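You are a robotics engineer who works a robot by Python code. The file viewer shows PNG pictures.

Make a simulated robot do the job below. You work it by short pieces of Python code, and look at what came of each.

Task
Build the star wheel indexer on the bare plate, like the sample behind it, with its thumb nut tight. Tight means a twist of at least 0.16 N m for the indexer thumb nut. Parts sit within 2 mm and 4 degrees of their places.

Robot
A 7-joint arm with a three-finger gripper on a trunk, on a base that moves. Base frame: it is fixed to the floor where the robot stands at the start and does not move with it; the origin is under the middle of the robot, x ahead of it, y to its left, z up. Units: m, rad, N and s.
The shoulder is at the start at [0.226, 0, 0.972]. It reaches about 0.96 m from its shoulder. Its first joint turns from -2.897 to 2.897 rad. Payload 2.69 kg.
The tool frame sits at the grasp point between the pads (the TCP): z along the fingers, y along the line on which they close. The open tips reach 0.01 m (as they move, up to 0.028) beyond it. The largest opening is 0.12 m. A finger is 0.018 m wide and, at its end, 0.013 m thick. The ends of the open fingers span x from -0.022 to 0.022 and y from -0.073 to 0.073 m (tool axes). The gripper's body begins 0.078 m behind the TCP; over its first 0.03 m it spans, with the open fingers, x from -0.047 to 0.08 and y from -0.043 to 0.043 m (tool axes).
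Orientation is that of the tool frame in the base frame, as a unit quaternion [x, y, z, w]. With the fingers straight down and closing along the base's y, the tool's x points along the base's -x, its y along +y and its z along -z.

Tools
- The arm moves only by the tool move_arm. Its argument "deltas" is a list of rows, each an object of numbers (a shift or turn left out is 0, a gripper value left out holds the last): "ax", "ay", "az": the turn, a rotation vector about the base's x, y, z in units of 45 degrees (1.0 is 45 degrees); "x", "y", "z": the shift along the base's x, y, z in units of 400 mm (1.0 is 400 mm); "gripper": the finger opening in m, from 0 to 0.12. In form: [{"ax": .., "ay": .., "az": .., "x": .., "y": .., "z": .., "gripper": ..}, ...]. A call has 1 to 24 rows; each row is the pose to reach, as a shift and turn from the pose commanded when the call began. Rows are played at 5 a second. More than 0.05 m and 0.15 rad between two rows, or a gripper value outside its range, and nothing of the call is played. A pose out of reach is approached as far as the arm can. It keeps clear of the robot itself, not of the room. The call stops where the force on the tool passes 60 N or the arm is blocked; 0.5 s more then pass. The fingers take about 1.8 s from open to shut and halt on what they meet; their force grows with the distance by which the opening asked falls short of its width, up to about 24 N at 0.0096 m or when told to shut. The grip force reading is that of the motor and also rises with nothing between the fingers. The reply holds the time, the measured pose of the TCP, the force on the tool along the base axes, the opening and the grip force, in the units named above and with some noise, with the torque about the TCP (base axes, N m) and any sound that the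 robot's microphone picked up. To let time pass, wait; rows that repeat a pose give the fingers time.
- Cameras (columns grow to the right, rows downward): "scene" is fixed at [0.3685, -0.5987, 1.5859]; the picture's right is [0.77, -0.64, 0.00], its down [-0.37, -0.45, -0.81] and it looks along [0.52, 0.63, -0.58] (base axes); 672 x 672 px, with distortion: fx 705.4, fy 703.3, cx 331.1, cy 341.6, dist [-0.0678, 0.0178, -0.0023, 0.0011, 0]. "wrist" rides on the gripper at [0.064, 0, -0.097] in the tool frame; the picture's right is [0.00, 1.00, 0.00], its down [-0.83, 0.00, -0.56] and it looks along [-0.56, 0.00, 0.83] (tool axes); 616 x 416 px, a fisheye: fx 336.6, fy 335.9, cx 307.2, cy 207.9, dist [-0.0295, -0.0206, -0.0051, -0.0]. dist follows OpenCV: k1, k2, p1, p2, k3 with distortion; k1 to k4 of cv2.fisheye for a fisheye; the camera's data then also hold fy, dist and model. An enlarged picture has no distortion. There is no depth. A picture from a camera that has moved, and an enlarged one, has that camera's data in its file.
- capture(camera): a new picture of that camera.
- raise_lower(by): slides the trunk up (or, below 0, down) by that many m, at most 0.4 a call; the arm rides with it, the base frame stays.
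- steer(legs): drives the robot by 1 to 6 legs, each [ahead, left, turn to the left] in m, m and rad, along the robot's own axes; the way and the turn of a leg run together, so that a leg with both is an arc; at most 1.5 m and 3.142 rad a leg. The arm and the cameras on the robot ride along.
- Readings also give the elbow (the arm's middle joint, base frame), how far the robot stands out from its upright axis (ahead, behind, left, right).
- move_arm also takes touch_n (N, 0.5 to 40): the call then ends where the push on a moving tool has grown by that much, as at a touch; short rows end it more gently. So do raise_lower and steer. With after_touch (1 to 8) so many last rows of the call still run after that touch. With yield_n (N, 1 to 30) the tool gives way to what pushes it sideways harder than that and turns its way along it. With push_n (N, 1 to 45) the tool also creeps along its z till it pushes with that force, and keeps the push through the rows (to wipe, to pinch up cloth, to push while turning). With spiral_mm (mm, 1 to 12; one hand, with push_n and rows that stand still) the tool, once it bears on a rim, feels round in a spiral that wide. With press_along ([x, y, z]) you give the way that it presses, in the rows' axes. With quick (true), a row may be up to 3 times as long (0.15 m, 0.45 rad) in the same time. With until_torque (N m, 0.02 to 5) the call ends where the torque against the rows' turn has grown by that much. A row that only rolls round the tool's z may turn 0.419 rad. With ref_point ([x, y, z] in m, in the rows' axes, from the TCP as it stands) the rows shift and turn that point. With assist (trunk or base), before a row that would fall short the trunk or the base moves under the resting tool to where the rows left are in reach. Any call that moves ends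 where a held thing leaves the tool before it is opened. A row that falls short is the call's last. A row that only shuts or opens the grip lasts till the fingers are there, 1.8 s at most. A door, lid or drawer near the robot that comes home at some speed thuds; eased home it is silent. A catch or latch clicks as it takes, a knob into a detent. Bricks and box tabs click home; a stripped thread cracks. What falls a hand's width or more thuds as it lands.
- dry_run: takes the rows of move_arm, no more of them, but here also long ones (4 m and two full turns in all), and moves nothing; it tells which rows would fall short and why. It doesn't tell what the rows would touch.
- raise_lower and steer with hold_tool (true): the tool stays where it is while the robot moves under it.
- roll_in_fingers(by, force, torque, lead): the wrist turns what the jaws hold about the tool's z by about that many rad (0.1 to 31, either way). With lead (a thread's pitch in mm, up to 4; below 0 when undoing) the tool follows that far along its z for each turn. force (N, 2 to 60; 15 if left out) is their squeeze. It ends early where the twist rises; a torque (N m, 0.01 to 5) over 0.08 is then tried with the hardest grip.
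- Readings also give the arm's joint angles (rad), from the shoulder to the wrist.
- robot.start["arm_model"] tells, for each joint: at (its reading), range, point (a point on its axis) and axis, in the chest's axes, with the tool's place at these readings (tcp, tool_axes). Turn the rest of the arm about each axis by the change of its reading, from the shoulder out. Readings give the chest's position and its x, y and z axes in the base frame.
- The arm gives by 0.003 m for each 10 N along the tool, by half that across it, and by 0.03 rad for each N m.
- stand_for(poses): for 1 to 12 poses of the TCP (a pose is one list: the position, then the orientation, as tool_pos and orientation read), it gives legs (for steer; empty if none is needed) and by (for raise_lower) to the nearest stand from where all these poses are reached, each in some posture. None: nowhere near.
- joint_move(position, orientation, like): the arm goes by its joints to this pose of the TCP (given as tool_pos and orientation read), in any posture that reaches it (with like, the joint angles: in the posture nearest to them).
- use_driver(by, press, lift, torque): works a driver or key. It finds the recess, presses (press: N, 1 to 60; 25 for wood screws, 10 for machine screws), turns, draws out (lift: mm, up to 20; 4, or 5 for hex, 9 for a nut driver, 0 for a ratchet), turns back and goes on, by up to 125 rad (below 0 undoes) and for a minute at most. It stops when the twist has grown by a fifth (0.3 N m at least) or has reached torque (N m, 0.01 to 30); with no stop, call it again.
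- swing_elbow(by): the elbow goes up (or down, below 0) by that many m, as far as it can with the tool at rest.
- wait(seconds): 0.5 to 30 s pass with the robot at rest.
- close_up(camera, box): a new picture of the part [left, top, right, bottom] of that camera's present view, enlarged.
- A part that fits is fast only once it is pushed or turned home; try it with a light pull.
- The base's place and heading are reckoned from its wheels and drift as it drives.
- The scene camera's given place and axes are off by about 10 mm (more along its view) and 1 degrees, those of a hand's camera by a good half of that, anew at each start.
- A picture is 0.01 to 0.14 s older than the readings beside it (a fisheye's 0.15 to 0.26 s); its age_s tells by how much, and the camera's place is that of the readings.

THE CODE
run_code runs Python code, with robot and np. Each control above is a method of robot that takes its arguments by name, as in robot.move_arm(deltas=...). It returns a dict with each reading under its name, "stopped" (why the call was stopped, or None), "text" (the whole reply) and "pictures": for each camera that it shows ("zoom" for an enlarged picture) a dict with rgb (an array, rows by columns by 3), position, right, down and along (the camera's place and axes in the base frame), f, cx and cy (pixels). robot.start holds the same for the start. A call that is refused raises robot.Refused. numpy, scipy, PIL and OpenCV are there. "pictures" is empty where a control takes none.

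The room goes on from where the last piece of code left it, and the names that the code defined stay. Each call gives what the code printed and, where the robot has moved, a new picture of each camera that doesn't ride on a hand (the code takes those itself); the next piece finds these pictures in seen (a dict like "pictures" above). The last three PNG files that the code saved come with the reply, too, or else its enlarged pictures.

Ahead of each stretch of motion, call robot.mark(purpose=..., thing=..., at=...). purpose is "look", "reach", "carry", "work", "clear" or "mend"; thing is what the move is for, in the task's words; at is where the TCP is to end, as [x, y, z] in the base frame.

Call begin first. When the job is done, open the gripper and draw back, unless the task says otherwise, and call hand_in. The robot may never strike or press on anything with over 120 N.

Request:
begin()

```text
The code runs in /workdir/runs/start0.
clock: 0.0
tool_pos: [0.3265, 0.3755, 1.046]
orientation: [0.001, 1.0, -0.001, -0.001]
force: [0.4, 0.1, 0.0]
moment: [0.02, 0.0, -0.02]
gripper_width: 0.1201
grip_force: 0.1
joint angles: [-0.278, 1.967, -1.014, 1.827, -1.005, 1.953, -0.812]
elbow: [0.5312, 0.116, 1.1293]
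trunk travel left (down, up): [-0.549, 0.064]
robot x, y, heading: [0.0006, -0.002, 0.005]
stands out: [0.603, 0.306, 0.457, 0.306]
chest position: [0.1253, -0.0005, 0.9726]
chest axes: [[1.0, 0.0, 0.0], [0.0, 1.0, 0.0], [0.0, 0.0, 1.0]]
at 0 s; pictures: scene
```

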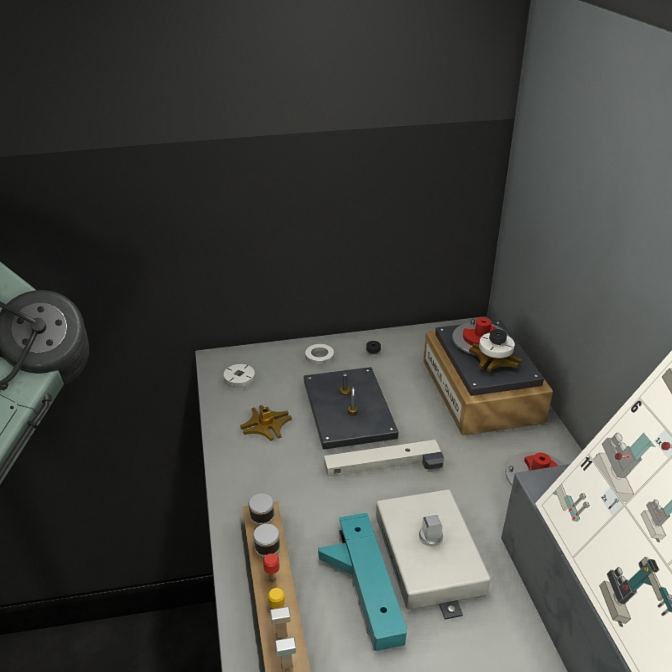

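```python
from PIL import Image
import cv2, json
print(robot.start.keys())
print(robot.start['arm_model'])
print(robot.start['text'])
def save(p,name):
    Image.fromarray(np.asarray(p['rgb']).astype(np.uint8)).save(name)
Z={}
for n,b in dict(sample=[420,305,560,445],plate=[295,330,415,450],left=[205,345,305,445]).items():
    r=robot.close_up(camera='scene',box=b)
    Z[n]=r['pictures']['zoom']
    save(Z[n],n+'.png')
    print({k:v for k,v in Z[n].items() if k!='rgb'}, Z[n]['rgb'].shape)
print(r['text'])
```

```text
dict_keys(['stopped', 'text', 'clock', 'tool_pos', 'orientation', 'force', 'moment', 'gripper_width', 'grip_force', 'joint angles', 'elbow', 'trunk travel left (down, up)', 'robot x, y, heading', 'stands out', 'chest position', 'chest axes', 'pictures', 'arm_model'])
{'at': [-0.27681, 1.96734, -1.01404, 1.82684, -1.00531, 1.9532, -0.81088], 'range': [[-2.86234, 2.86234], [-1.15192, 2.16421], [-2.56563, 2.56563], [0.03491, 2.56563], [-2.86234, 2.86234], [-2.00713, 2.00713], [-3.00197, 3.00197]], 'point': [[0.1, 0.0, 0.1], [0.1, 0.0, 0.0], [0.1958, 0.0272, 0.0417], [0.4043, 0.1176, 0.1563], [0.3571, 0.2104, 0.2168], [0.2007, 0.375, 0.3083], [0.2007, 0.375, 0.2383]], 'axis': [[0.0, 0.0, -1.0], [0.2733, -0.9619, 0.0], [0.8873, 0.2521, 0.3863], [-0.1711, -0.5979, 0.7831], [-0.6391, 0.6722, 0.3737], [-0.7248, -0.689, -0.0001], [-0.0003, 0.0004, -1.0]], 'slides': [False, False, False, False, False, False, False], 'tcp': [0.2006, 0.3751, 0.0729], 'tool_axes': [[-1.0, -0.0002, 0.0003], [-0.0002, 1.0, 0.0004], [-0.0003, 0.0004, -1.0]]}
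clock: 0.0
tool_pos: [0.3265, 0.3755, 1.046]
orientation: [0.001, 1.0, -0.001, -0.001]
force: [0.4, 0.1, 0.0]
moment: [0.02, 0.0, -0.02]
gripper_width: 0.1201
grip_force: 0.1
joint angles: [-0.278, 1.967, -1.014, 1.827, -1.005, 1.953, -0.812]
elbow: [0.5312, 0.116, 1.1293]
trunk travel left (down, up): [-0.549, 0.064]
robot x, y, heading: [0.0006, -0.002, 0.005]
stands out: [0.603, 0.306, 0.457, 0.306]
chest position: [0.1253, -0.0005, 0.9726]
chest axes: [[1.0, 0.0, 0.0], [0.0, 1.0, 0.0], [0.0, 0.0, 1.0]]
{'position': array([ 0.3685, -0.5987,  1.5859]), 'right': array([ 0.7699, -0.6382,  0.    ]), 'down': array([-0.3724, -0.4492, -0.8121]), 'along': array([ 0.5183,  0.6253, -0.5834]), 'f': 3342.9, 'cx': -421.5, 'cy': 174.7, 'age_s': 0.093} (672, 672, 3)
{'position': array([ 0.3685, -0.5987,  1.5859]), 'right': array([ 0.7699, -0.6382,  0.    ]), 'down': array([-0.3724, -0.4492, -0.8121]), 'along': array([ 0.5183,  0.6253, -0.5834]), 'f': 3925.7, 'cx': 202.5, 'cy': 64.5, 'age_s': 0.093} (672, 672, 3)
{'position': array([ 0.3685, -0.5987,  1.5859]), 'right': array([ 0.7699, -0.6382,  0.    ]), 'down': array([-0.3724, -0.4492, -0.8121]), 'along': array([ 0.5183,  0.6253, -0.5834]), 'f': 4703.0, 'cx': 845.3, 'cy': -23.1, 'age_s': 0.093} (672, 672, 3)
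6.67 times; it has an f, cx and cy of its own
at 0 s; pictures: sample.png, plate.png, left.png
```

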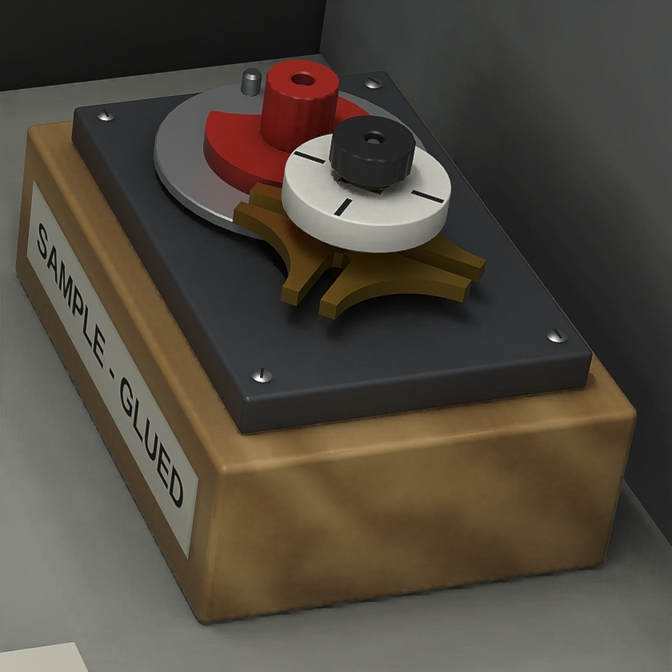

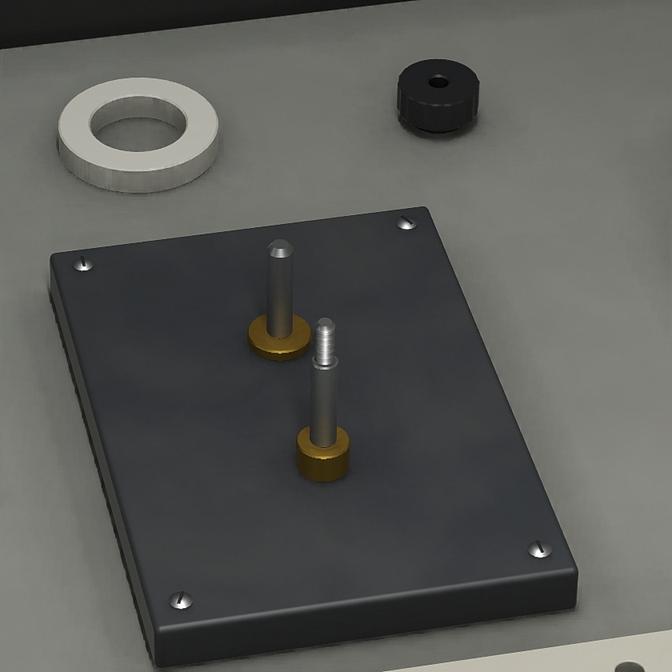

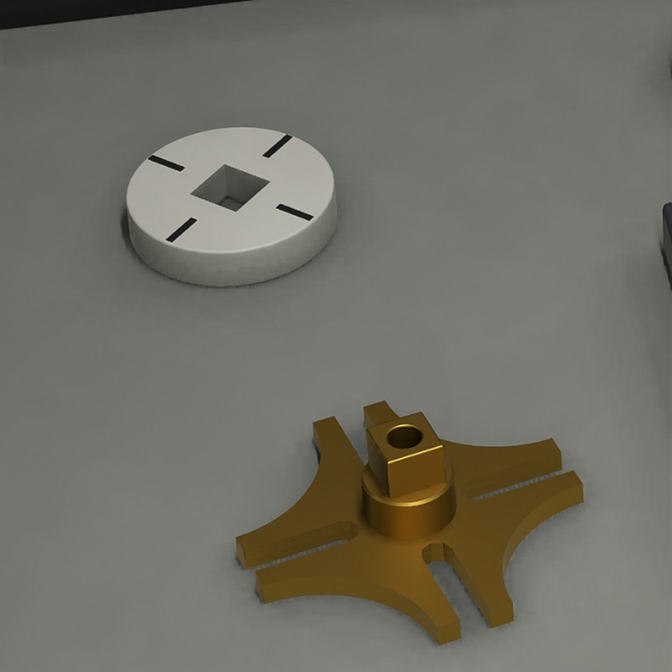

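```python
for n,b in dict(sample2=[455,310,530,385],driver=[490,430,580,520],poster=[500,380,672,672]).items():
    r=robot.close_up(camera='scene',box=b)
    Z[n]=r['pictures']['zoom']
    save(Z[n],n+'.png')
    print({k:v for k,v in Z[n].items() if k!='rgb'}, Z[n]['rgb'].shape)
```

```text
{'position': array([ 0.3685, -0.5987,  1.5859]), 'right': array([ 0.7699, -0.6382,  0.    ]), 'down': array([-0.3724, -0.4492, -0.8121]), 'along': array([ 0.5183,  0.6253, -0.5834]), 'f': 6248.0, 'cx': -1098.7, 'cy': 282.2, 'age_s': 0.093} (672, 672, 3)
{'position': array([ 0.3685, -0.5987,  1.5859]), 'right': array([ 0.7699, -0.6382,  0.    ]), 'down': array([-0.3724, -0.4492, -0.8121]), 'along': array([ 0.5183,  0.6253, -0.5834]), 'f': 5127.0, 'cx': -1159.9, 'cy': -647.9, 'age_s': 0.093} (672, 672, 3)
{'position': array([ 0.3685, -0.5987,  1.5859]), 'right': array([ 0.7699, -0.6382,  0.    ]), 'down': array([-0.3724, -0.4492, -0.8121]), 'along': array([ 0.5183,  0.6253, -0.5834]), 'f': 1561.1, 'cx': -110.8, 'cy': -85.9, 'age_s': 0.093} (672, 672, 3)
at 0 s; pictures: sample2.png, driver.png, poster.png
```

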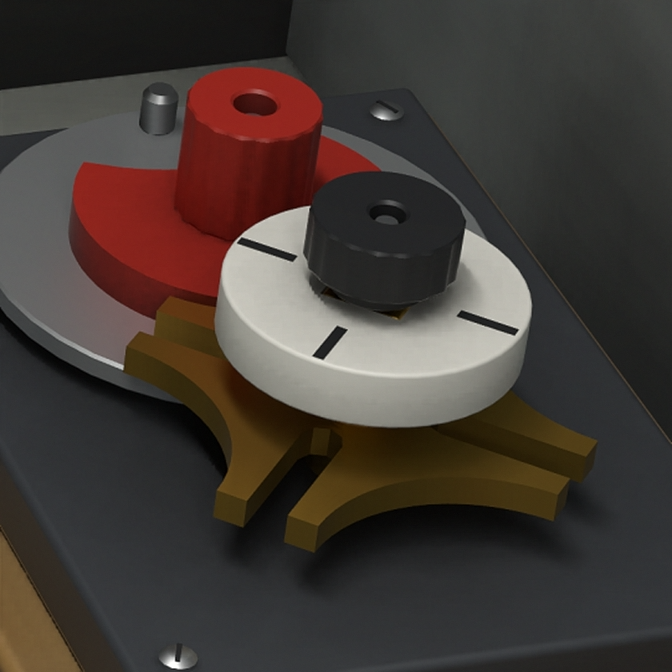

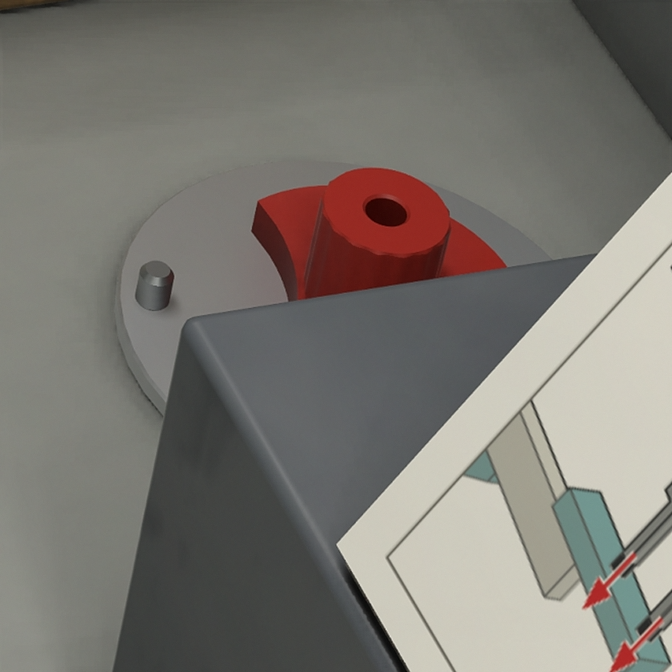

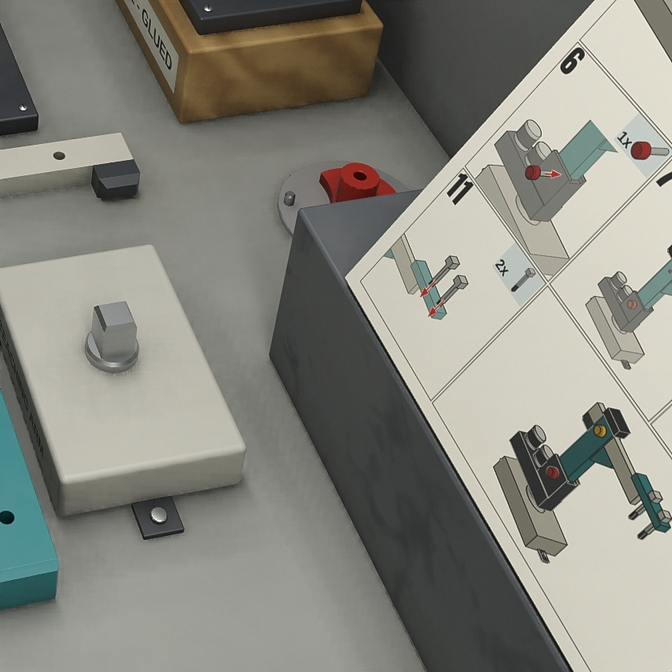

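```python
r=robot.capture(camera='wrist'); W0=r['pictures']['wrist']; save(W0,'w0.png'); print({k:v for k,v in W0.items() if k!='rgb'})
r=robot.capture(camera='scene'); S0=r['pictures']['scene']; print({k:v for k,v in S0.items() if k!='rgb'})
r=robot.close_up(camera='scene',box=[180,272,580,672]); Z['table']=r['pictures']['zoom']; save(Z['table'],'table.png')
```

```text
{'position': array([0.2631, 0.3742, 1.1423]), 'right': array([-0.0061,  1.    ,  0.001 ]), 'down': array([0.8315, 0.0046, 0.5556]), 'along': array([ 0.5556,  0.0042, -0.8315]), 'f': 336.6, 'cx': 307.2, 'cy': 207.9, 'fy': 335.9, 'dist': array([-0.0295, -0.0206, -0.0051, -0.    ]), 'model': 'fisheye', 'age_s': 0.245}
{'position': array([ 0.3685, -0.5987,  1.5859]), 'right': array([ 0.7699, -0.6382,  0.    ]), 'down': array([-0.3724, -0.4492, -0.8121]), 'along': array([ 0.5183,  0.6253, -0.5834]), 'f': 705.4, 'cx': 331.1, 'cy': 341.6, 'fy': 703.3, 'dist': array([-0.0678,  0.0178, -0.0023,  0.0011,  0.    ]), 'model': 'radial', 'age_s': 0.093}
at 0 s; pictures: w0.png, table.png
```

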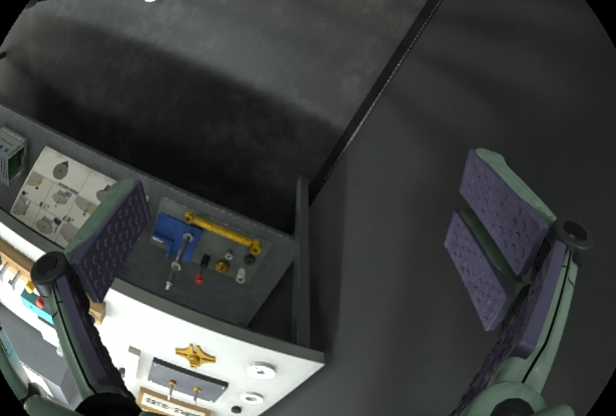

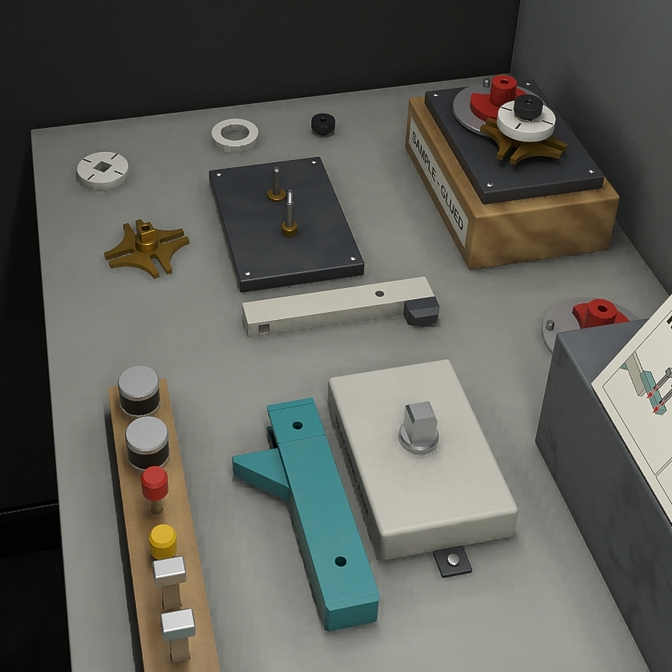

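```python
for n,b in dict(wa=[120,320,280,416],wb=[130,370,220,416],wc=[0,200,330,416]).items():
    r=robot.close_up(camera='wrist',box=b)
    Z[n]=r['pictures']['zoom']
    save(Z[n],n+'.png')
    print({k:v for k,v in Z[n].items() if k!='rgb'}, Z[n]['rgb'].shape)
```

```text
{'position': array([0.2631, 0.3742, 1.1423]), 'right': array([-0.0061,  1.    ,  0.001 ]), 'down': array([0.8315, 0.0046, 0.5556]), 'along': array([ 0.5556,  0.0042, -0.8315]), 'f': 884.4, 'cx': 690.5, 'cy': -231.1, 'age_s': 0.245} (616, 616, 3)
{'position': array([0.2631, 0.3742, 1.1423]), 'right': array([-0.0061,  1.    ,  0.001 ]), 'down': array([0.8315, 0.0046, 0.5556]), 'along': array([ 0.5556,  0.0042, -0.8315]), 'f': 1430.3, 'cx': 1034.4, 'cy': -690.6, 'age_s': 0.245} (616, 616, 3)
{'position': array([0.2631, 0.3742, 1.1423]), 'right': array([-0.0061,  1.    ,  0.001 ]), 'down': array([0.8315, 0.0046, 0.5556]), 'along': array([ 0.5556,  0.0042, -0.8315]), 'f': 276.9, 'cx': 593.8, 'cy': 21.8, 'age_s': 0.245} (616, 616, 3)
at 0 s; pictures: wa.png, wb.png, wc.png
```

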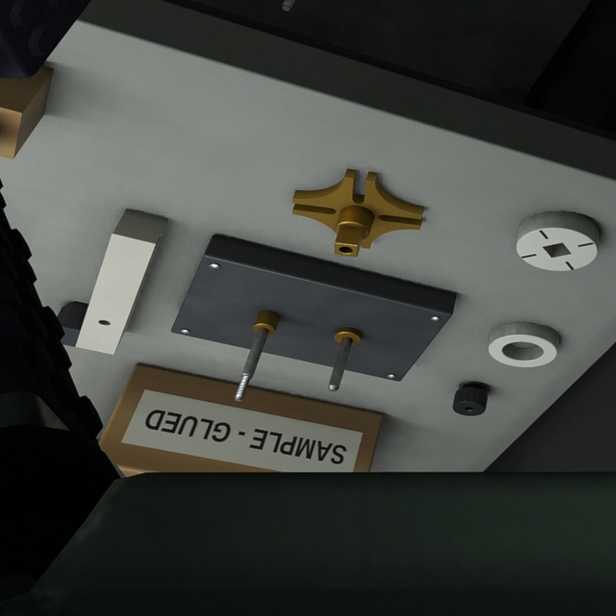

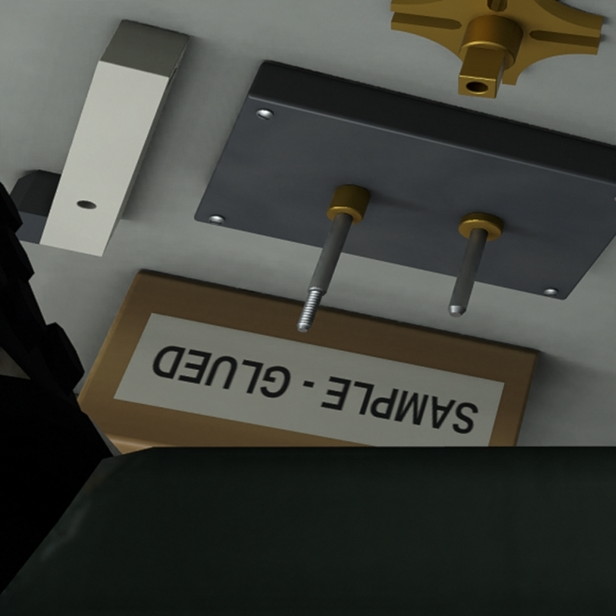

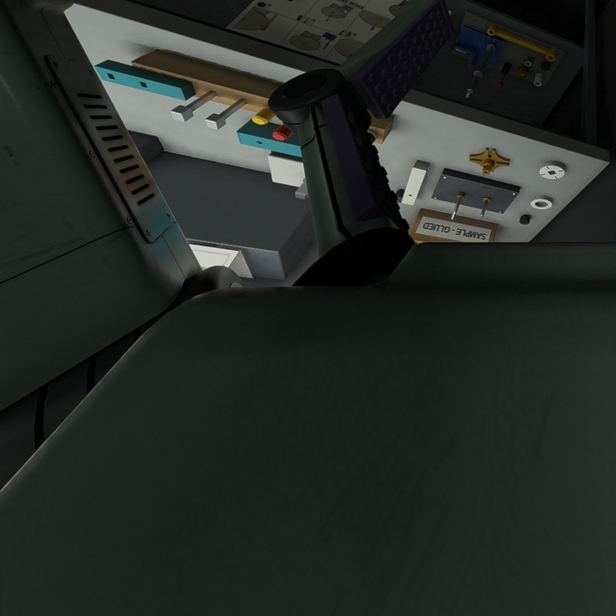

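```python
from scipy.spatial.transform import Rotation as Rot
from scipy.optimize import least_squares
np.set_printoptions(precision=4,suppress=True,linewidth=150)
def camR(p):
    R=np.array([p['right'],p['down'],p['along']],float).T
    u,s,vt=np.linalg.svd(R); return u@vt
def ray(p,uv):
    uv=np.asarray(uv,float)
    if p.get('model')=='fisheye':
        K=np.array([[p['f'],0,p['cx']],[0,p['fy'],p['cy']],[0,0,1]])
        x=cv2.fisheye.undistortPoints(uv.reshape(1,1,2),K,np.array(p['dist'],float)).ravel()
    elif p.get('model')=='radial':
        K=np.array([[p['f'],0,p['cx']],[0,p['fy'],p['cy']],[0,0,1]])
        x=cv2.undistortPoints(uv.reshape(1,1,2),K,np.array(p['dist'],float)).ravel()
    else:
        x=(uv-[p['cx'],p['cy']])/p['f']
    d=camR(p)@np.array([x[0],x[1],1.]); return np.array(p['position'],float),d/np.linalg.norm(d)
def proj(p,X):
    X=np.atleast_2d(np.asarray(X,float)); c=(X-p['position'])@camR(p)
    if p.get('model')=='fisheye':
        K=np.array([[p['f'],0,p['cx']],[0,p['fy'],p['cy']],[0,0,1]])
        return cv2.fisheye.projectPoints(c.reshape(-1,1,3),np.zeros(3),np.zeros(3),K,np.array(p['dist'],float))[0].reshape(-1,2)
    if p.get('model')=='radial':
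        K=np.array([[p['f'],0,p['cx']],[0,p['fy'],p['cy']],[0,0,1]])
        return cv2.projectPoints(c.reshape(-1,1,3),np.zeros(3),np.zeros(3),K,np.array(p['dist'],float))[0].reshape(-1,2)
    return c[:,:2]/c[:,2:]*p['f']+[p['cx'],p['cy']]
def tri(*obs):
    A=np.zeros((3,3));b=np.zeros(3);rs=[ray(p,uv) for p,uv in obs]
    for o,d in rs:
        M=np.eye(3)-np.outer(d,d);A+=M;b+=M@o
    X=np.linalg.solve(A,b)
    return X,max(np.linalg.norm(np.cross(X-o,d)) for o,d in rs)
def onz(p,uv,z):
    o,d=ray(p,uv); return o+d*(z-o[2])/d[2]
C={'sNL':(('plate',(83,264)),('wa',(435,318))),'sFL':(('plate',(406,222)),('wa',(391,376))),'sFR':(('plate',(540,549)),('wa',(184,331))),'sNR':(('plate',(181,600)),('wa',(214,266))),
'p1':(('plate',(281,243)),('wa',(332,388))),'p2':(('plate',(325,321)),('wa',(239,398))),'nut':(('plate',(438,81)),('wa',(469,409))),'ring':(('plate',(138,124)),('wa',(522,351))),
'dial':(('left',(230,188)),('wa',(556,250))),'star':(('left',(404,436)),('wa',(346,249)))}
P={}
for k,o in C.items():
    P[k],e=tri(*[(Z[a],b) for a,b in o]); print(k,P[k],round(e,4))
print(np.linalg.norm(P['sNL']-P['sFL']),np.linalg.norm(P['sNL']-P['sNR']),np.linalg.norm((P['p1']-P['p2'])[:2]))
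d=P['sNL']-P['sNR'];print(np.degrees(np.arctan2(d[1],d[0])))
print(tri((Z['table'],(31,129)),(W0,(326,362))))
```

```text
sNL [0.9685 0.1834 0.8124] 0.0102
sFL [1.0619 0.1338 0.8132] 0.0106
sFR [ 0.9866 -0.0086  0.8145] 0.0094
sNR [0.8931 0.0412 0.8141] 0.0091
p1 [0.9917 0.1144 0.8502] 0.0094
p2 [0.9635 0.0619 0.8674] 0.0094
nut [1.1246 0.1876 0.8118] 0.0117
ring [1.0361 0.2402 0.805 ] 0.0113
dial [0.8822 0.2799 0.8069] 0.0103
star [0.8474 0.1469 0.826 ] 0.0092
0.10579648074434096 0.16100556622943787 0.05954048603136876
62.067436405138366
(array([0.8678, 0.4127, 0.7878]), np.float64(0.008586167552519047))
at 0 s; pictures: none, as the robot has not moved
```

```python
th=np.radians(-28); V=np.array([np.cos(th),np.sin(th),0]); U=np.array([-np.sin(th),np.cos(th),0])
def T(p): return np.array([p@V,p@U,p[2]])
def height(p,uvb,zb,uvt):
    B=onz(p,uvb,zb); o,d=ray(p,uvt); t=((B-o)[:2]@d[:2])/(d[:2]@d[:2]); X=o+t*d; return B,X[2],np.linalg.norm((X-B)[:2])
zt=0.80
print('plate corner',height(Z['plate'],(158,667),zt,(157,630)),height(Z['plate'],(577,607),zt,(578,569)))
zp=0.814
for k in ['sNL','sFL','sFR','sNR']: print(k,T(onz(Z['plate'],C[k][0][1],zp+.001)))
print('table corner',T(onz(Z['table'],(31,129),zt)),T(onz(Z['table'],(72,671),zt)))
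print('table back',T(onz(Z['table'],(620,225),zt)),T(onz(Z['table'],(665,295),zt)))
B,z,e=height(Z['poster'],(270,357),zt,(301,208));print('gray box',T(B),z,e); print(T(onz(Z['poster'],(420,190),z)),T(onz(Z['poster'],(422,671),zt)))
print('poster corner',T(onz(Z['poster'],(346,279),z)))
B,z,e=height(Z['sample'],(203,624),zt,(222,470));print('wood',T(B),z,e); zw=z
B,z,e=height(Z['sample'],(243,434),zw,(246,400));print('splate',T(B),z,e); zs=zw+0.014
for uv in [(106,115),(373,83),(557,336),(262,375)]: print(T(onz(Z['sample'],uv,zs+.001)))
for zz in [0.83,0.835,0.84]: print('driver',T(onz(Z['driver'],(385,211),zz)),onz(Z['driver'],(385,211),zz))
print('pin base',T(onz(Z['driver'],(152,299),0.804)))
def size(p,a,b,z): return np.linalg.norm(onz(p,a,z)-onz(p,b,z))
print('knob',size(Z['driver'],(323,203),(450,219),.835),'hole',size(Z['driver'],(363,209),(409,214),.835))
print('ring',size(Z['plate'],(58,125),(219,123),.81),size(Z['plate'],(90,124),(187,123),.81))
print('nut',size(Z['plate'],(398,83),(479,83),.815))
print('post',size(Z['plate'],(268,290),(293,290),.835))
print('dial',size(Z['left'],(127,196),(335,182),.81),'sq',size(Z['left'],(191,194),(225,164),.81),size(Z['left'],(270,182),(225,164),.81))
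print('hub',size(Z['left'],(363,488),(454,478),.818),'sq',size(Z['left'],(387,461),(443,445),.83))
```

```text
plate corner (array([0.8706, 0.0268, 0.8   ]), np.float64(0.8143698972486945), np.float64(0.00018524474848561934)) (array([ 0.9788, -0.0312,  0.8   ]), np.float64(0.8147696231618591), np.float64(0.0005352939989851251))
sNL [0.7647 0.5976 0.815 ]
sFL [0.8694 0.5979 0.815 ]
sFR [0.87   0.4421 0.815 ]
sNR [0.7648 0.4423 0.815 ]
table corner [0.5718 0.7402 0.8   ] [0.5688 0.0899 0.8   ]
table back [1.1573 0.4494 0.8   ] [1.1534 0.3466 0.8   ]
gray box [0.9633 0.2083 0.8   ] 0.9308806825721156 0.0009545763193232977
[1.0355 0.2081 0.9309] [0.9612 0.0058 0.8   ]
poster corner [0.9648 0.1549 0.9309]
wood [0.9822 0.4169 0.8   ] 0.8684651242909364 0.0012292981750250986
splate [0.9944 0.4334 0.8685] 0.8829297125207187 0.0006828938306445039
[1.0024 0.5996 0.8835]
[1.1072 0.5995 0.8835]
[1.1085 0.4439 0.8835]
[1.0034 0.4443 0.8835]
driver [1.0681 0.3155 0.83  ] [ 1.0912 -0.2229  0.83  ]
driver [1.065 0.311 0.835] [ 1.0864 -0.2254  0.835 ]
driver [1.062  0.3066 0.84  ] [ 1.0816 -0.2279  0.84  ]
pin base [1.0253 0.3247 0.804 ]
knob 0.025153180196452445 hole 0.009126343980586833
ring 0.053409342048715135 0.03218322106881842
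nut 0.027084427342245483
post 0.007589144589828425
dial 0.05503316183352672 sq 0.01503448665513317 0.015012296823132746
hub 0.022173855585889145 sq 0.014318940735606814
at 0 s; pictures: none, as the robot has not moved
```

```python
def Rdown(yaw):
    return Rot.from_euler('z',yaw)*Rot.from_quat([0,1,0,0])
def B_(v,u,z): return v*V+u*U+np.array([0,0,z])
d2r=np.radians
# sample angles
zs=0.883
c1=np.array([1.0554,0.5518]); c2=np.array([1.0554,0.4918])
print('pin',T(onz(Z['sample2'],(157,126),zs+0.008)))
for zz in (0.915,0.92,0.925): print('knob',zz,T(onz(Z['sample2'],(255,103),zz)))
for zz in (0.935,0.94,0.945): print('nut',zz,T(onz(Z['sample2'],(387,212),zz)))
for uv in [(216,490),(245,499),(287,514),(318,524),(560,492),(590,452),(129,347),(157,312)]:
    q=T(onz(Z['sample2'],uv,zs+0.016))[:2]-c2; print(uv,q,np.linalg.norm(q),np.degrees(np.arctan2(q[1],q[0])))
tg={'driver':(1.065,0.32,0.85,10),'p1':(0.82,0.56,0.87,-61),'star':(0.68,0.52,0.85,0),'p2':(0.82,0.50,0.88,45),'dial':(0.647,0.65,0.83,0),'nut':(0.905,0.68,0.83,0)}
poses=[list(B_(*t[:3]))+list(Rdown(th+d2r(t[3])).as_quat()) for t in tg.values()]
print(robot.stand_for(poses=poses)['text'])
AM=robot.start['arm_model']
def fk(q):
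    R=np.eye(3);t=np.zeros(3);pts=[]
    for i in range(7):
        a=np.array(AM['axis'][i]);p=np.array(AM['point'][i]);pts.append(R@p+t)
        Ri=Rot.from_rotvec(a/np.linalg.norm(a)*(q[i]-AM['at'][i])).as_matrix()
        t=t+R@(p-Ri@p);R=R@Ri
    return R@np.array(AM['tcp'])+t,R@np.array(AM['tool_axes']).T,pts
lo,hi=np.array(AM['range']).T
def ik(p,R,q0):
    def f(q):
        a,b,_=fk(q); m=np.minimum(q-lo,hi-q)
        return np.r_[(a-p)*100,Rot.from_matrix(b@R.T).as_rotvec()*30,0.02*(q-q0),0.5*np.maximum(0,0.5-m)]
    s=least_squares(f,np.clip(q0,lo+1e-3,hi-1e-3),bounds=(lo,hi)); return s.x,np.linalg.norm(s.fun[:6])
for vb,ub,hd in [(0.2,0.3,-28),(0.2,0.2,-28),(0.2,0.15,0),(0.2,0.25,-15),(0.17,0.3,-28)]:
    b=B_(vb,ub,0);Rb=Rot.from_euler('z',d2r(hd)).as_matrix();ch=b+Rb@[0.1253,0,0.9726]
    print(vb,ub,hd,b); q=np.array(AM['at'])
    for k,t in tg.items():
        q,e=ik(Rb.T@(B_(*t[:3])-ch),Rb.T@Rdown(th+d2r(t[3])).as_matrix(),q); print('  ',k,q.round(2),round(e,3),T(ch+Rb@fk(q)[2][3]).round(2))
```

```text
pin [1.0554 0.5934 0.891 ]
knob 0.915 [1.0611 0.5642 0.915 ]
knob 0.92 [1.0578 0.5574 0.92  ]
knob 0.925 [1.0544 0.5505 0.925 ]
nut 0.935 [1.0578 0.4986 0.935 ]
nut 0.94 [1.0544 0.4921 0.94  ]
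nut 0.945 [1.0509 0.4855 0.945 ]
(216, 490) [-0.0369 -0.0217] 0.04275816681134468 -149.57507909311303
(245, 499) [-0.0327 -0.0252] 0.04132460551446858 -142.40658722594583
(287, 514) [-0.027  -0.0309] 0.04102751639750944 -131.17957916543844
(318, 524) [-0.0227 -0.0347] 0.04149825351626227 -123.14221349063592
(560, 492) [ 0.0236 -0.0347] 0.041961045812129116 -55.844337879059395
(590, 452) [ 0.0338 -0.0247] 0.041866202730283325 -36.14832037864761
(129, 347) [-0.0366  0.0227] 0.04309994176391347 148.18210661778596
(157, 312) [-0.0275  0.0321] 0.04232076886578772 130.56887405406493
legs: [[0.375, 0.075, 0.0]]
by: 0.0
0.2 0.3 -28 [0.3174 0.171  0.    ]
   driver [ 0.53  1.77 -1.57  1.1  -1.39  1.66 -2.73] 0.004 [0.75 0.15 1.05]
   p1 [ 0.37  1.81 -1.41  1.85 -1.29  1.66 -0.57] 0.002 [0.76 0.21 1.06]
   star [ 0.49  1.78 -1.31  2.31 -1.24  1.62 -1.28] 0.002 [0.75 0.17 1.06]
   p2 [ 0.54  1.82 -1.36  1.94 -1.26  1.67 -2.49] 0.002 [0.74 0.15 1.07]
   dial [ 0.06  1.76 -1.42  2.08 -1.33  1.6  -1.1 ] 0.001 [0.78 0.31 1.05]
   nut [-0.02  1.77 -1.58  1.28 -1.38  1.61 -1.84] 0.001 [0.78 0.34 1.04]
0.2 0.2 -28 [0.2705 0.0827 0.    ]
   driver [ 0.34  1.79 -1.6   1.03 -1.37  1.65 -2.62] 0.003 [0.77 0.12 1.05]
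   p1 [ 0.09  1.82 -1.47  1.61 -1.32  1.66 -0.54] 0.002 [0.78 0.2  1.06]
   star [ 0.18  1.78 -1.38  2.08 -1.29  1.63 -1.21] 0.001 [0.78 0.17 1.05]
   p2 [ 0.26  1.83 -1.42  1.75 -1.29  1.67 -2.4 ] 0.002 [0.77 0.14 1.07]
   dial [-0.21  1.76 -1.49  1.77 -1.37  1.61 -1.15] 0.001 [0.76 0.31 1.04]
   nut [-0.36  1.77 -1.69  0.85 -1.34  1.62 -1.94] 0.001 [0.74 0.36 1.04]
0.2 0.15 0 [0.247  0.0385 0.    ]
   driver [ 0.85  1.77 -1.61  0.9  -1.39  1.67 -2.77] 0.005 [0.74 0.16 1.04]
   p1 [ 0.72  1.82 -1.45  1.67 -1.31  1.66 -0.62] 0.002 [0.75 0.21 1.06]
   star [ 0.85  1.78 -1.36  2.16 -1.28  1.63 -1.31] 0.001 [0.74 0.16 1.06]
   p2 [ 0.89  1.82 -1.41  1.78 -1.29  1.67 -2.51] 0.002 [0.73 0.15 1.07]
   dial [ 0.45  1.76 -1.46  1.9  -1.35  1.61 -1.19] 0.001 [0.75 0.3  1.04]
   nut [ 0.29  1.77 -1.65  0.99 -1.36  1.62 -1.95] 0.001 [0.74 0.36 1.04]
0.2 0.25 -15 [0.294  0.1268 0.    ]
   driver [ 0.74  1.77 -1.57  1.07 -1.39  1.67 -2.75] 0.004 [0.74 0.16 1.05]
   p1 [ 0.6   1.81 -1.41  1.83 -1.3   1.66 -0.59] 0.002 [0.76 0.21 1.06]
   star [ 0.72  1.78 -1.31  2.3  -1.24  1.62 -1.3 ] 0.002 [0.74 0.17 1.06]
   p2 [ 0.77  1.82 -1.37  1.92 -1.26  1.67 -2.5 ] 0.002 [0.73 0.15 1.07]
   dial [ 0.29  1.76 -1.43  2.07 -1.34  1.6  -1.12] 0.001 [0.77 0.31 1.05]
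   nut [ 0.2   1.77 -1.59  1.26 -1.38  1.61 -1.85] 0.001 [0.77 0.34 1.04]
0.17 0.3 -28 [0.2909 0.1851 0.    ]
   driver [ 0.42  1.77 -1.6   0.9  -1.4   1.67 -2.84] 0.006 [0.73 0.19 1.04]
   p1 [ 0.36  1.81 -1.43  1.75 -1.31  1.66 -0.65] 0.002 [0.73 0.21 1.06]
   star [ 0.5   1.78 -1.33  2.24 -1.26  1.62 -1.37] 0.002 [0.72 0.16 1.06]
   p2 [ 0.52  1.82 -1.38  1.85 -1.28  1.68 -2.56] 0.002 [0.71 0.16 1.07]
   dial [ 0.09  1.76 -1.44  2.03 -1.34  1.6  -1.19] 0.001 [0.75 0.3  1.05]
   nut [-0.06  1.77 -1.61  1.15 -1.37  1.62 -1.93] 0.001 [0.75 0.36 1.04]
at 0 s; pictures: scene
```

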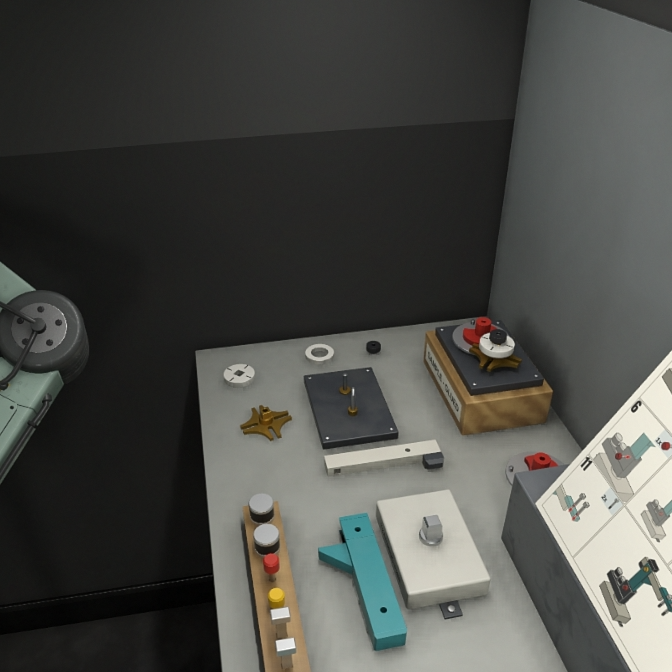

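```python
print('wall',T(onz(S0,(0,630),0)),T(onz(S0,(212,597),0)),T(onz(W0,(428,0),0)),T(onz(W0,(310,185),0)))
print('leg',T(onz(W0,(302,180),0)))
for zz in (0.15,0.2,0.3,0.35):print('shelf',T(onz(W0,(295,238),zz)),T(onz(W0,(0,105),zz)))
r=robot.close_up(camera='wrist',box=[100,120,340,360]); save(r['pictures']['zoom'],'a.png')
r=robot.close_up(camera='wrist',box=[10,140,120,250]); Image.fromarray(r['pictures']['zoom']['rgb']).rotate(180).save('b.png')
```

```text
wall [-0.0081  0.7591  0.    ] [ 0.522   0.7578 -0.    ] [-0.2096  0.7747  0.    ] [0.6277 0.7757 0.    ]
leg [0.6227 0.7377 0.    ]
shelf [0.7824 0.7942 0.15  ] [ 0.8033 -0.7038  0.15  ]
shelf [0.7459 0.777  0.2   ] [ 0.7657 -0.6455  0.2   ]
shelf [0.6727 0.7427 0.3   ] [ 0.6904 -0.5288  0.3   ]
shelf [0.6361 0.7256 0.35  ] [ 0.6528 -0.4705  0.35  ]
at 0 s; pictures: a.png, b.png
```

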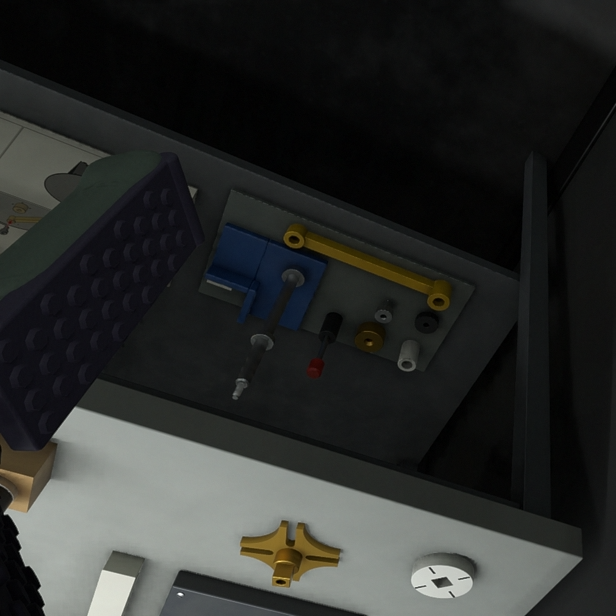

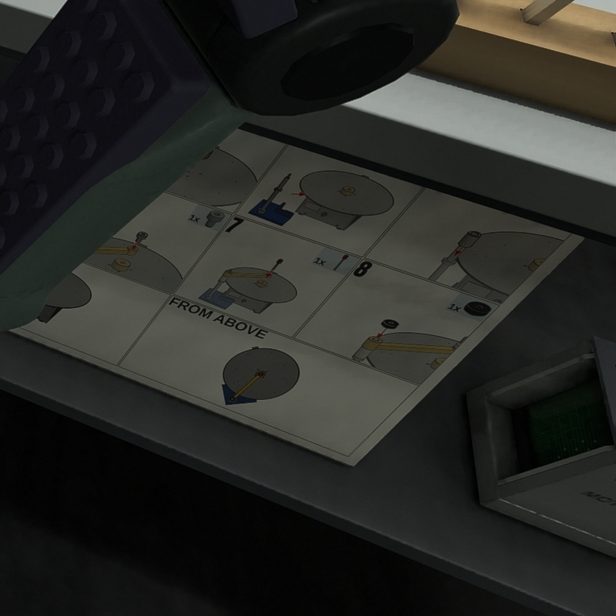

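```python
b=B_(0.21,0.235,0); t=th
al=(Rot.from_euler('z',-t/2).apply(b)/(np.sin(t/2)/(t/2)))[:2]
end=b+Rot.from_euler('z',t).apply([0.3265,0.3755,1.046])
robot.mark(purpose='reach',thing='red drive wheel of the indexer',at=[float(x) for x in end])
r=robot.steer(legs=[[float(al[0]),float(al[1]),float(t)]]); print(r['text']); last=r
print(T(np.array(r['tool_pos'])))
r=robot.capture(camera='wrist'); W1=r['pictures']['wrist']; save(W1,'w1.png'); print(r.keys()); print(r['text']); print({k:v for k,v in W1.items() if k!='rgb'})
```

```text
clock: 2.3
tool_pos: [0.76, 0.2815, 1.0463]
orientation: [0.247, 0.969, 0.0, 0.0]
force: [0.4, 0.3, 0.6]
moment: [-0.01, -0.02, 0.01]
gripper_width: 0.1201
grip_force: 0.2
joint angles: [-0.278, 1.967, -1.014, 1.827, -1.005, 1.953, -0.812]
elbow: [0.8138, -0.0409, 1.1312]
trunk travel left (down, up): [-0.549, 0.064]
robot x, y, heading: [0.2899, 0.1099, -0.502]
stands out: [0.603, 0.306, 0.457, 0.306]
chest position: [0.4033, 0.0492, 0.9719]
chest axes: [[0.8768, -0.4809, -0.0003], [0.4809, 0.8768, -0.0002], [0.0004, 0.0, 1.0]]
[0.5389 0.6053 1.0463]
dict_keys(['stopped', 'text', 'taken', 'pictures'])
taken
{'position': array([0.7057, 0.3123, 1.1419]), 'right': array([ 0.4767,  0.8791, -0.0002]), 'down': array([ 0.7309, -0.3962,  0.5556]), 'along': array([ 0.4884, -0.265 , -0.8314]), 'f': 336.6, 'cx': 307.2, 'cy': 207.9, 'fy': 335.9, 'dist': array([-0.0295, -0.0206, -0.0051, -0.    ]), 'model': 'fisheye', 'age_s': 0.242}
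at 2 s; pictures: scene, w1.png
```

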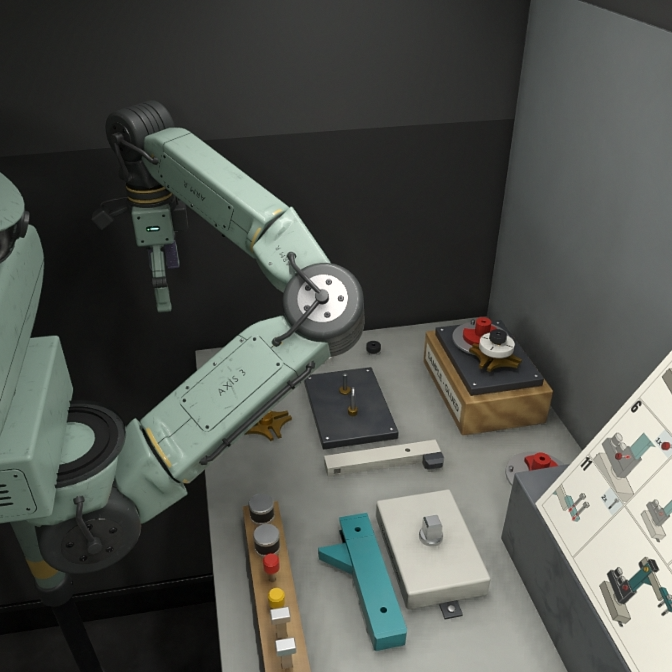

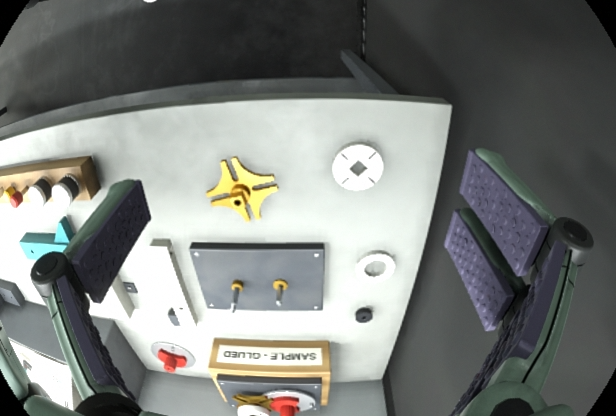

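```python
def zoomw(box,name=None,cam='wrist'):
    p=robot.close_up(camera=cam,box=[int(round(x)) for x in box])['pictures']['zoom']
    if name: save(p,name+'.png'); Z[name]=p
    return p
a=zoomw([180,205,335,360],'v1plate'); b=zoomw([195,330,335,416],'v1sample'); c=zoomw([140,322,205,387],'v1driver')
for p in (a,b,c): print({k:v for k,v in p.items() if k!='rgb'})
print(last)
```

```text
{'position': array([0.7057, 0.3123, 1.1419]), 'right': array([ 0.4767,  0.8791, -0.0002]), 'down': array([ 0.7309, -0.3962,  0.5556]), 'along': array([ 0.4884, -0.265 , -0.8314]), 'f': 1158.7, 'cx': 508.4, 'cy': 10.2, 'age_s': 0.242}
{'position': array([0.7057, 0.3123, 1.1419]), 'right': array([ 0.4767,  0.8791, -0.0002]), 'down': array([ 0.7309, -0.3962,  0.5556]), 'along': array([ 0.4884, -0.265 , -0.8314]), 'f': 1203.1, 'cx': 498.7, 'cy': -386.4, 'age_s': 0.242}
{'position': array([0.7057, 0.3123, 1.1419]), 'right': array([ 0.4767,  0.8791, -0.0002]), 'down': array([ 0.7309, -0.3962,  0.5556]), 'along': array([ 0.4884, -0.265 , -0.8314]), 'f': 1995.3, 'cx': 1265.3, 'cy': -734.8, 'age_s': 0.242}
{'stopped': None, 'text': 'clock: 2.3\ntool_pos: [0.76, 0.2815, 1.0463]\norientation: [0.247, 0.969, 0.0, 0.0]\nforce: [0.4, 0.3, 0.6]\nmoment: [-0.01, -0.02, 0.01]\ngripper_width: 0.1201\ngrip_force: 0.2\njoint angles: [-0.278, 1.967, -1.014, 1.827, -1.005, 1.953, -0.812]\nelbow: [0.8138, -0.0409, 1.1312]\ntrunk travel left (down, up): [-0.549, 0.064]\nrobot x, y, heading: [0.2899, 0.1099, -0.502]\nstands out: [0.603, 0.306, 0.457, 0.306]\nchest position: [0.4033, 0.0492, 0.9719]\nchest axes: [[0.8768, -0.4809, -0.0003], [0.4809, 0.8768, -0.0002], [0.0004, 0.0, 1.0]]', 'clock': 2.3, 'tool_pos': [0.76, 0.2815, 1.0463], 'orientation': [0.247, 0.969, 0.0, 0.0], 'force': [0.4, 0.3, 0.6], 'moment':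 [-0.01, -0.02, 0.01], 'gripper_width': 0.1201, 'grip_force': 0.2, 'joint angles': [-0.278, 1.967, -1.014, 1.827, -1.005, 1.953, -0.812], 'elbow': [0.8138, -0.0409, 1.1312], 'trunk travel left (down, up)': [-0.549, 0.064], 'robot x, y, heading': [0.2899, 0.1099, -0.502], 'stands out': [0.603, 0.306, 0.457, 0.306], 'chest position': [0.4033, 0.0492, 0.9719], 'chest axes': [[0.8768, -0.4809, -0.0003], [0.4809, 0.8768, -0.0002], [0.0004, 0.0, 1.0]], 'pictures': {}}
at 2 s; pictures: v1plate.png, v1sample.png, v1driver.png
```

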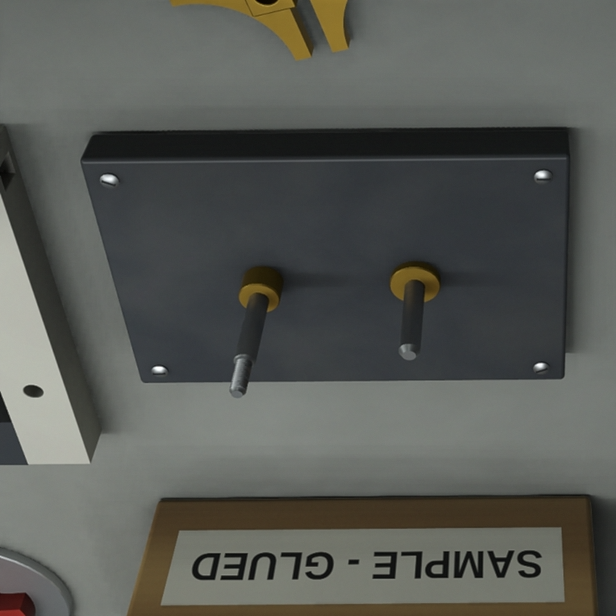

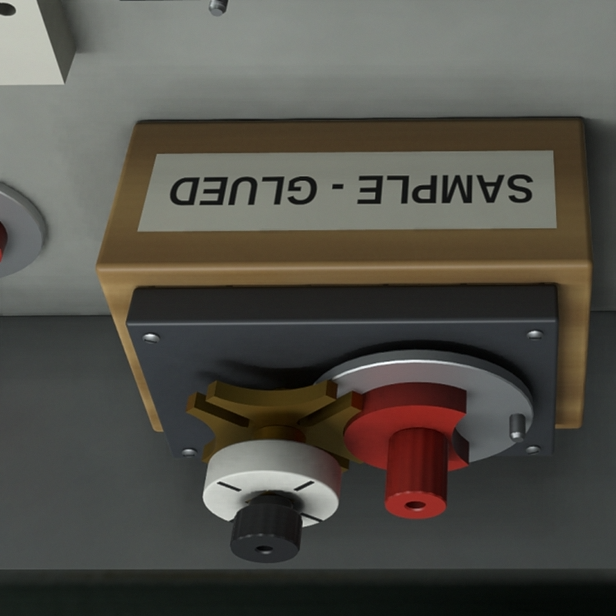

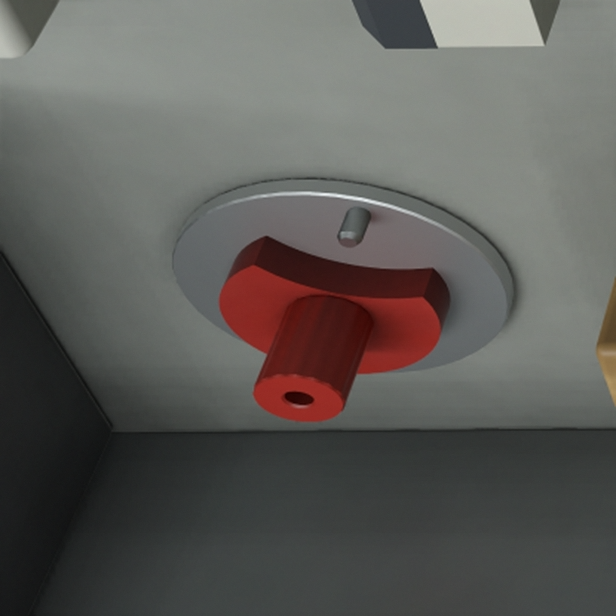

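```python
import time
t0=time.time()
def bx(c,s):
    x=min(max(c[0]-s/2,0),616-s);y=min(max(c[1]-s/2,0),416-s);return [x,y,x+s,y+s]
for n,c,s in [('ring',(376,266),60),('nut',(364,315),50),('posts',(258,295),80),('label',(270,358),120),('fL',(110,240),150),('fR',(505,240),200),('star',(242,189),90),('dial',(358,167),70)]:
    zoomw(bx(c,s),'v1'+n)
print(time.time()-t0)
def mont(names,out,cols=2):
    ims=[Image.open(n+'.png') if isinstance(n,str) else Image.fromarray(n) for n in names];w=max(i.size[0] for i in ims);h=max(i.size[1] for i in ims)
    M=Image.new('RGB',(w*cols,h*((len(ims)+cols-1)//cols)))
    for i,im in enumerate(ims):M.paste(im,(w*(i%cols),h*(i//cols)))
    M.save(out+'.png')
mont(['v1fL','v1fR'],'m1');mont(['v1star','v1dial'],'m2');mont(['v1posts','v1nut'],'m3')
```

```text
11.847444772720337
at 2 s; pictures: m1.png, m2.png, m3.png
```

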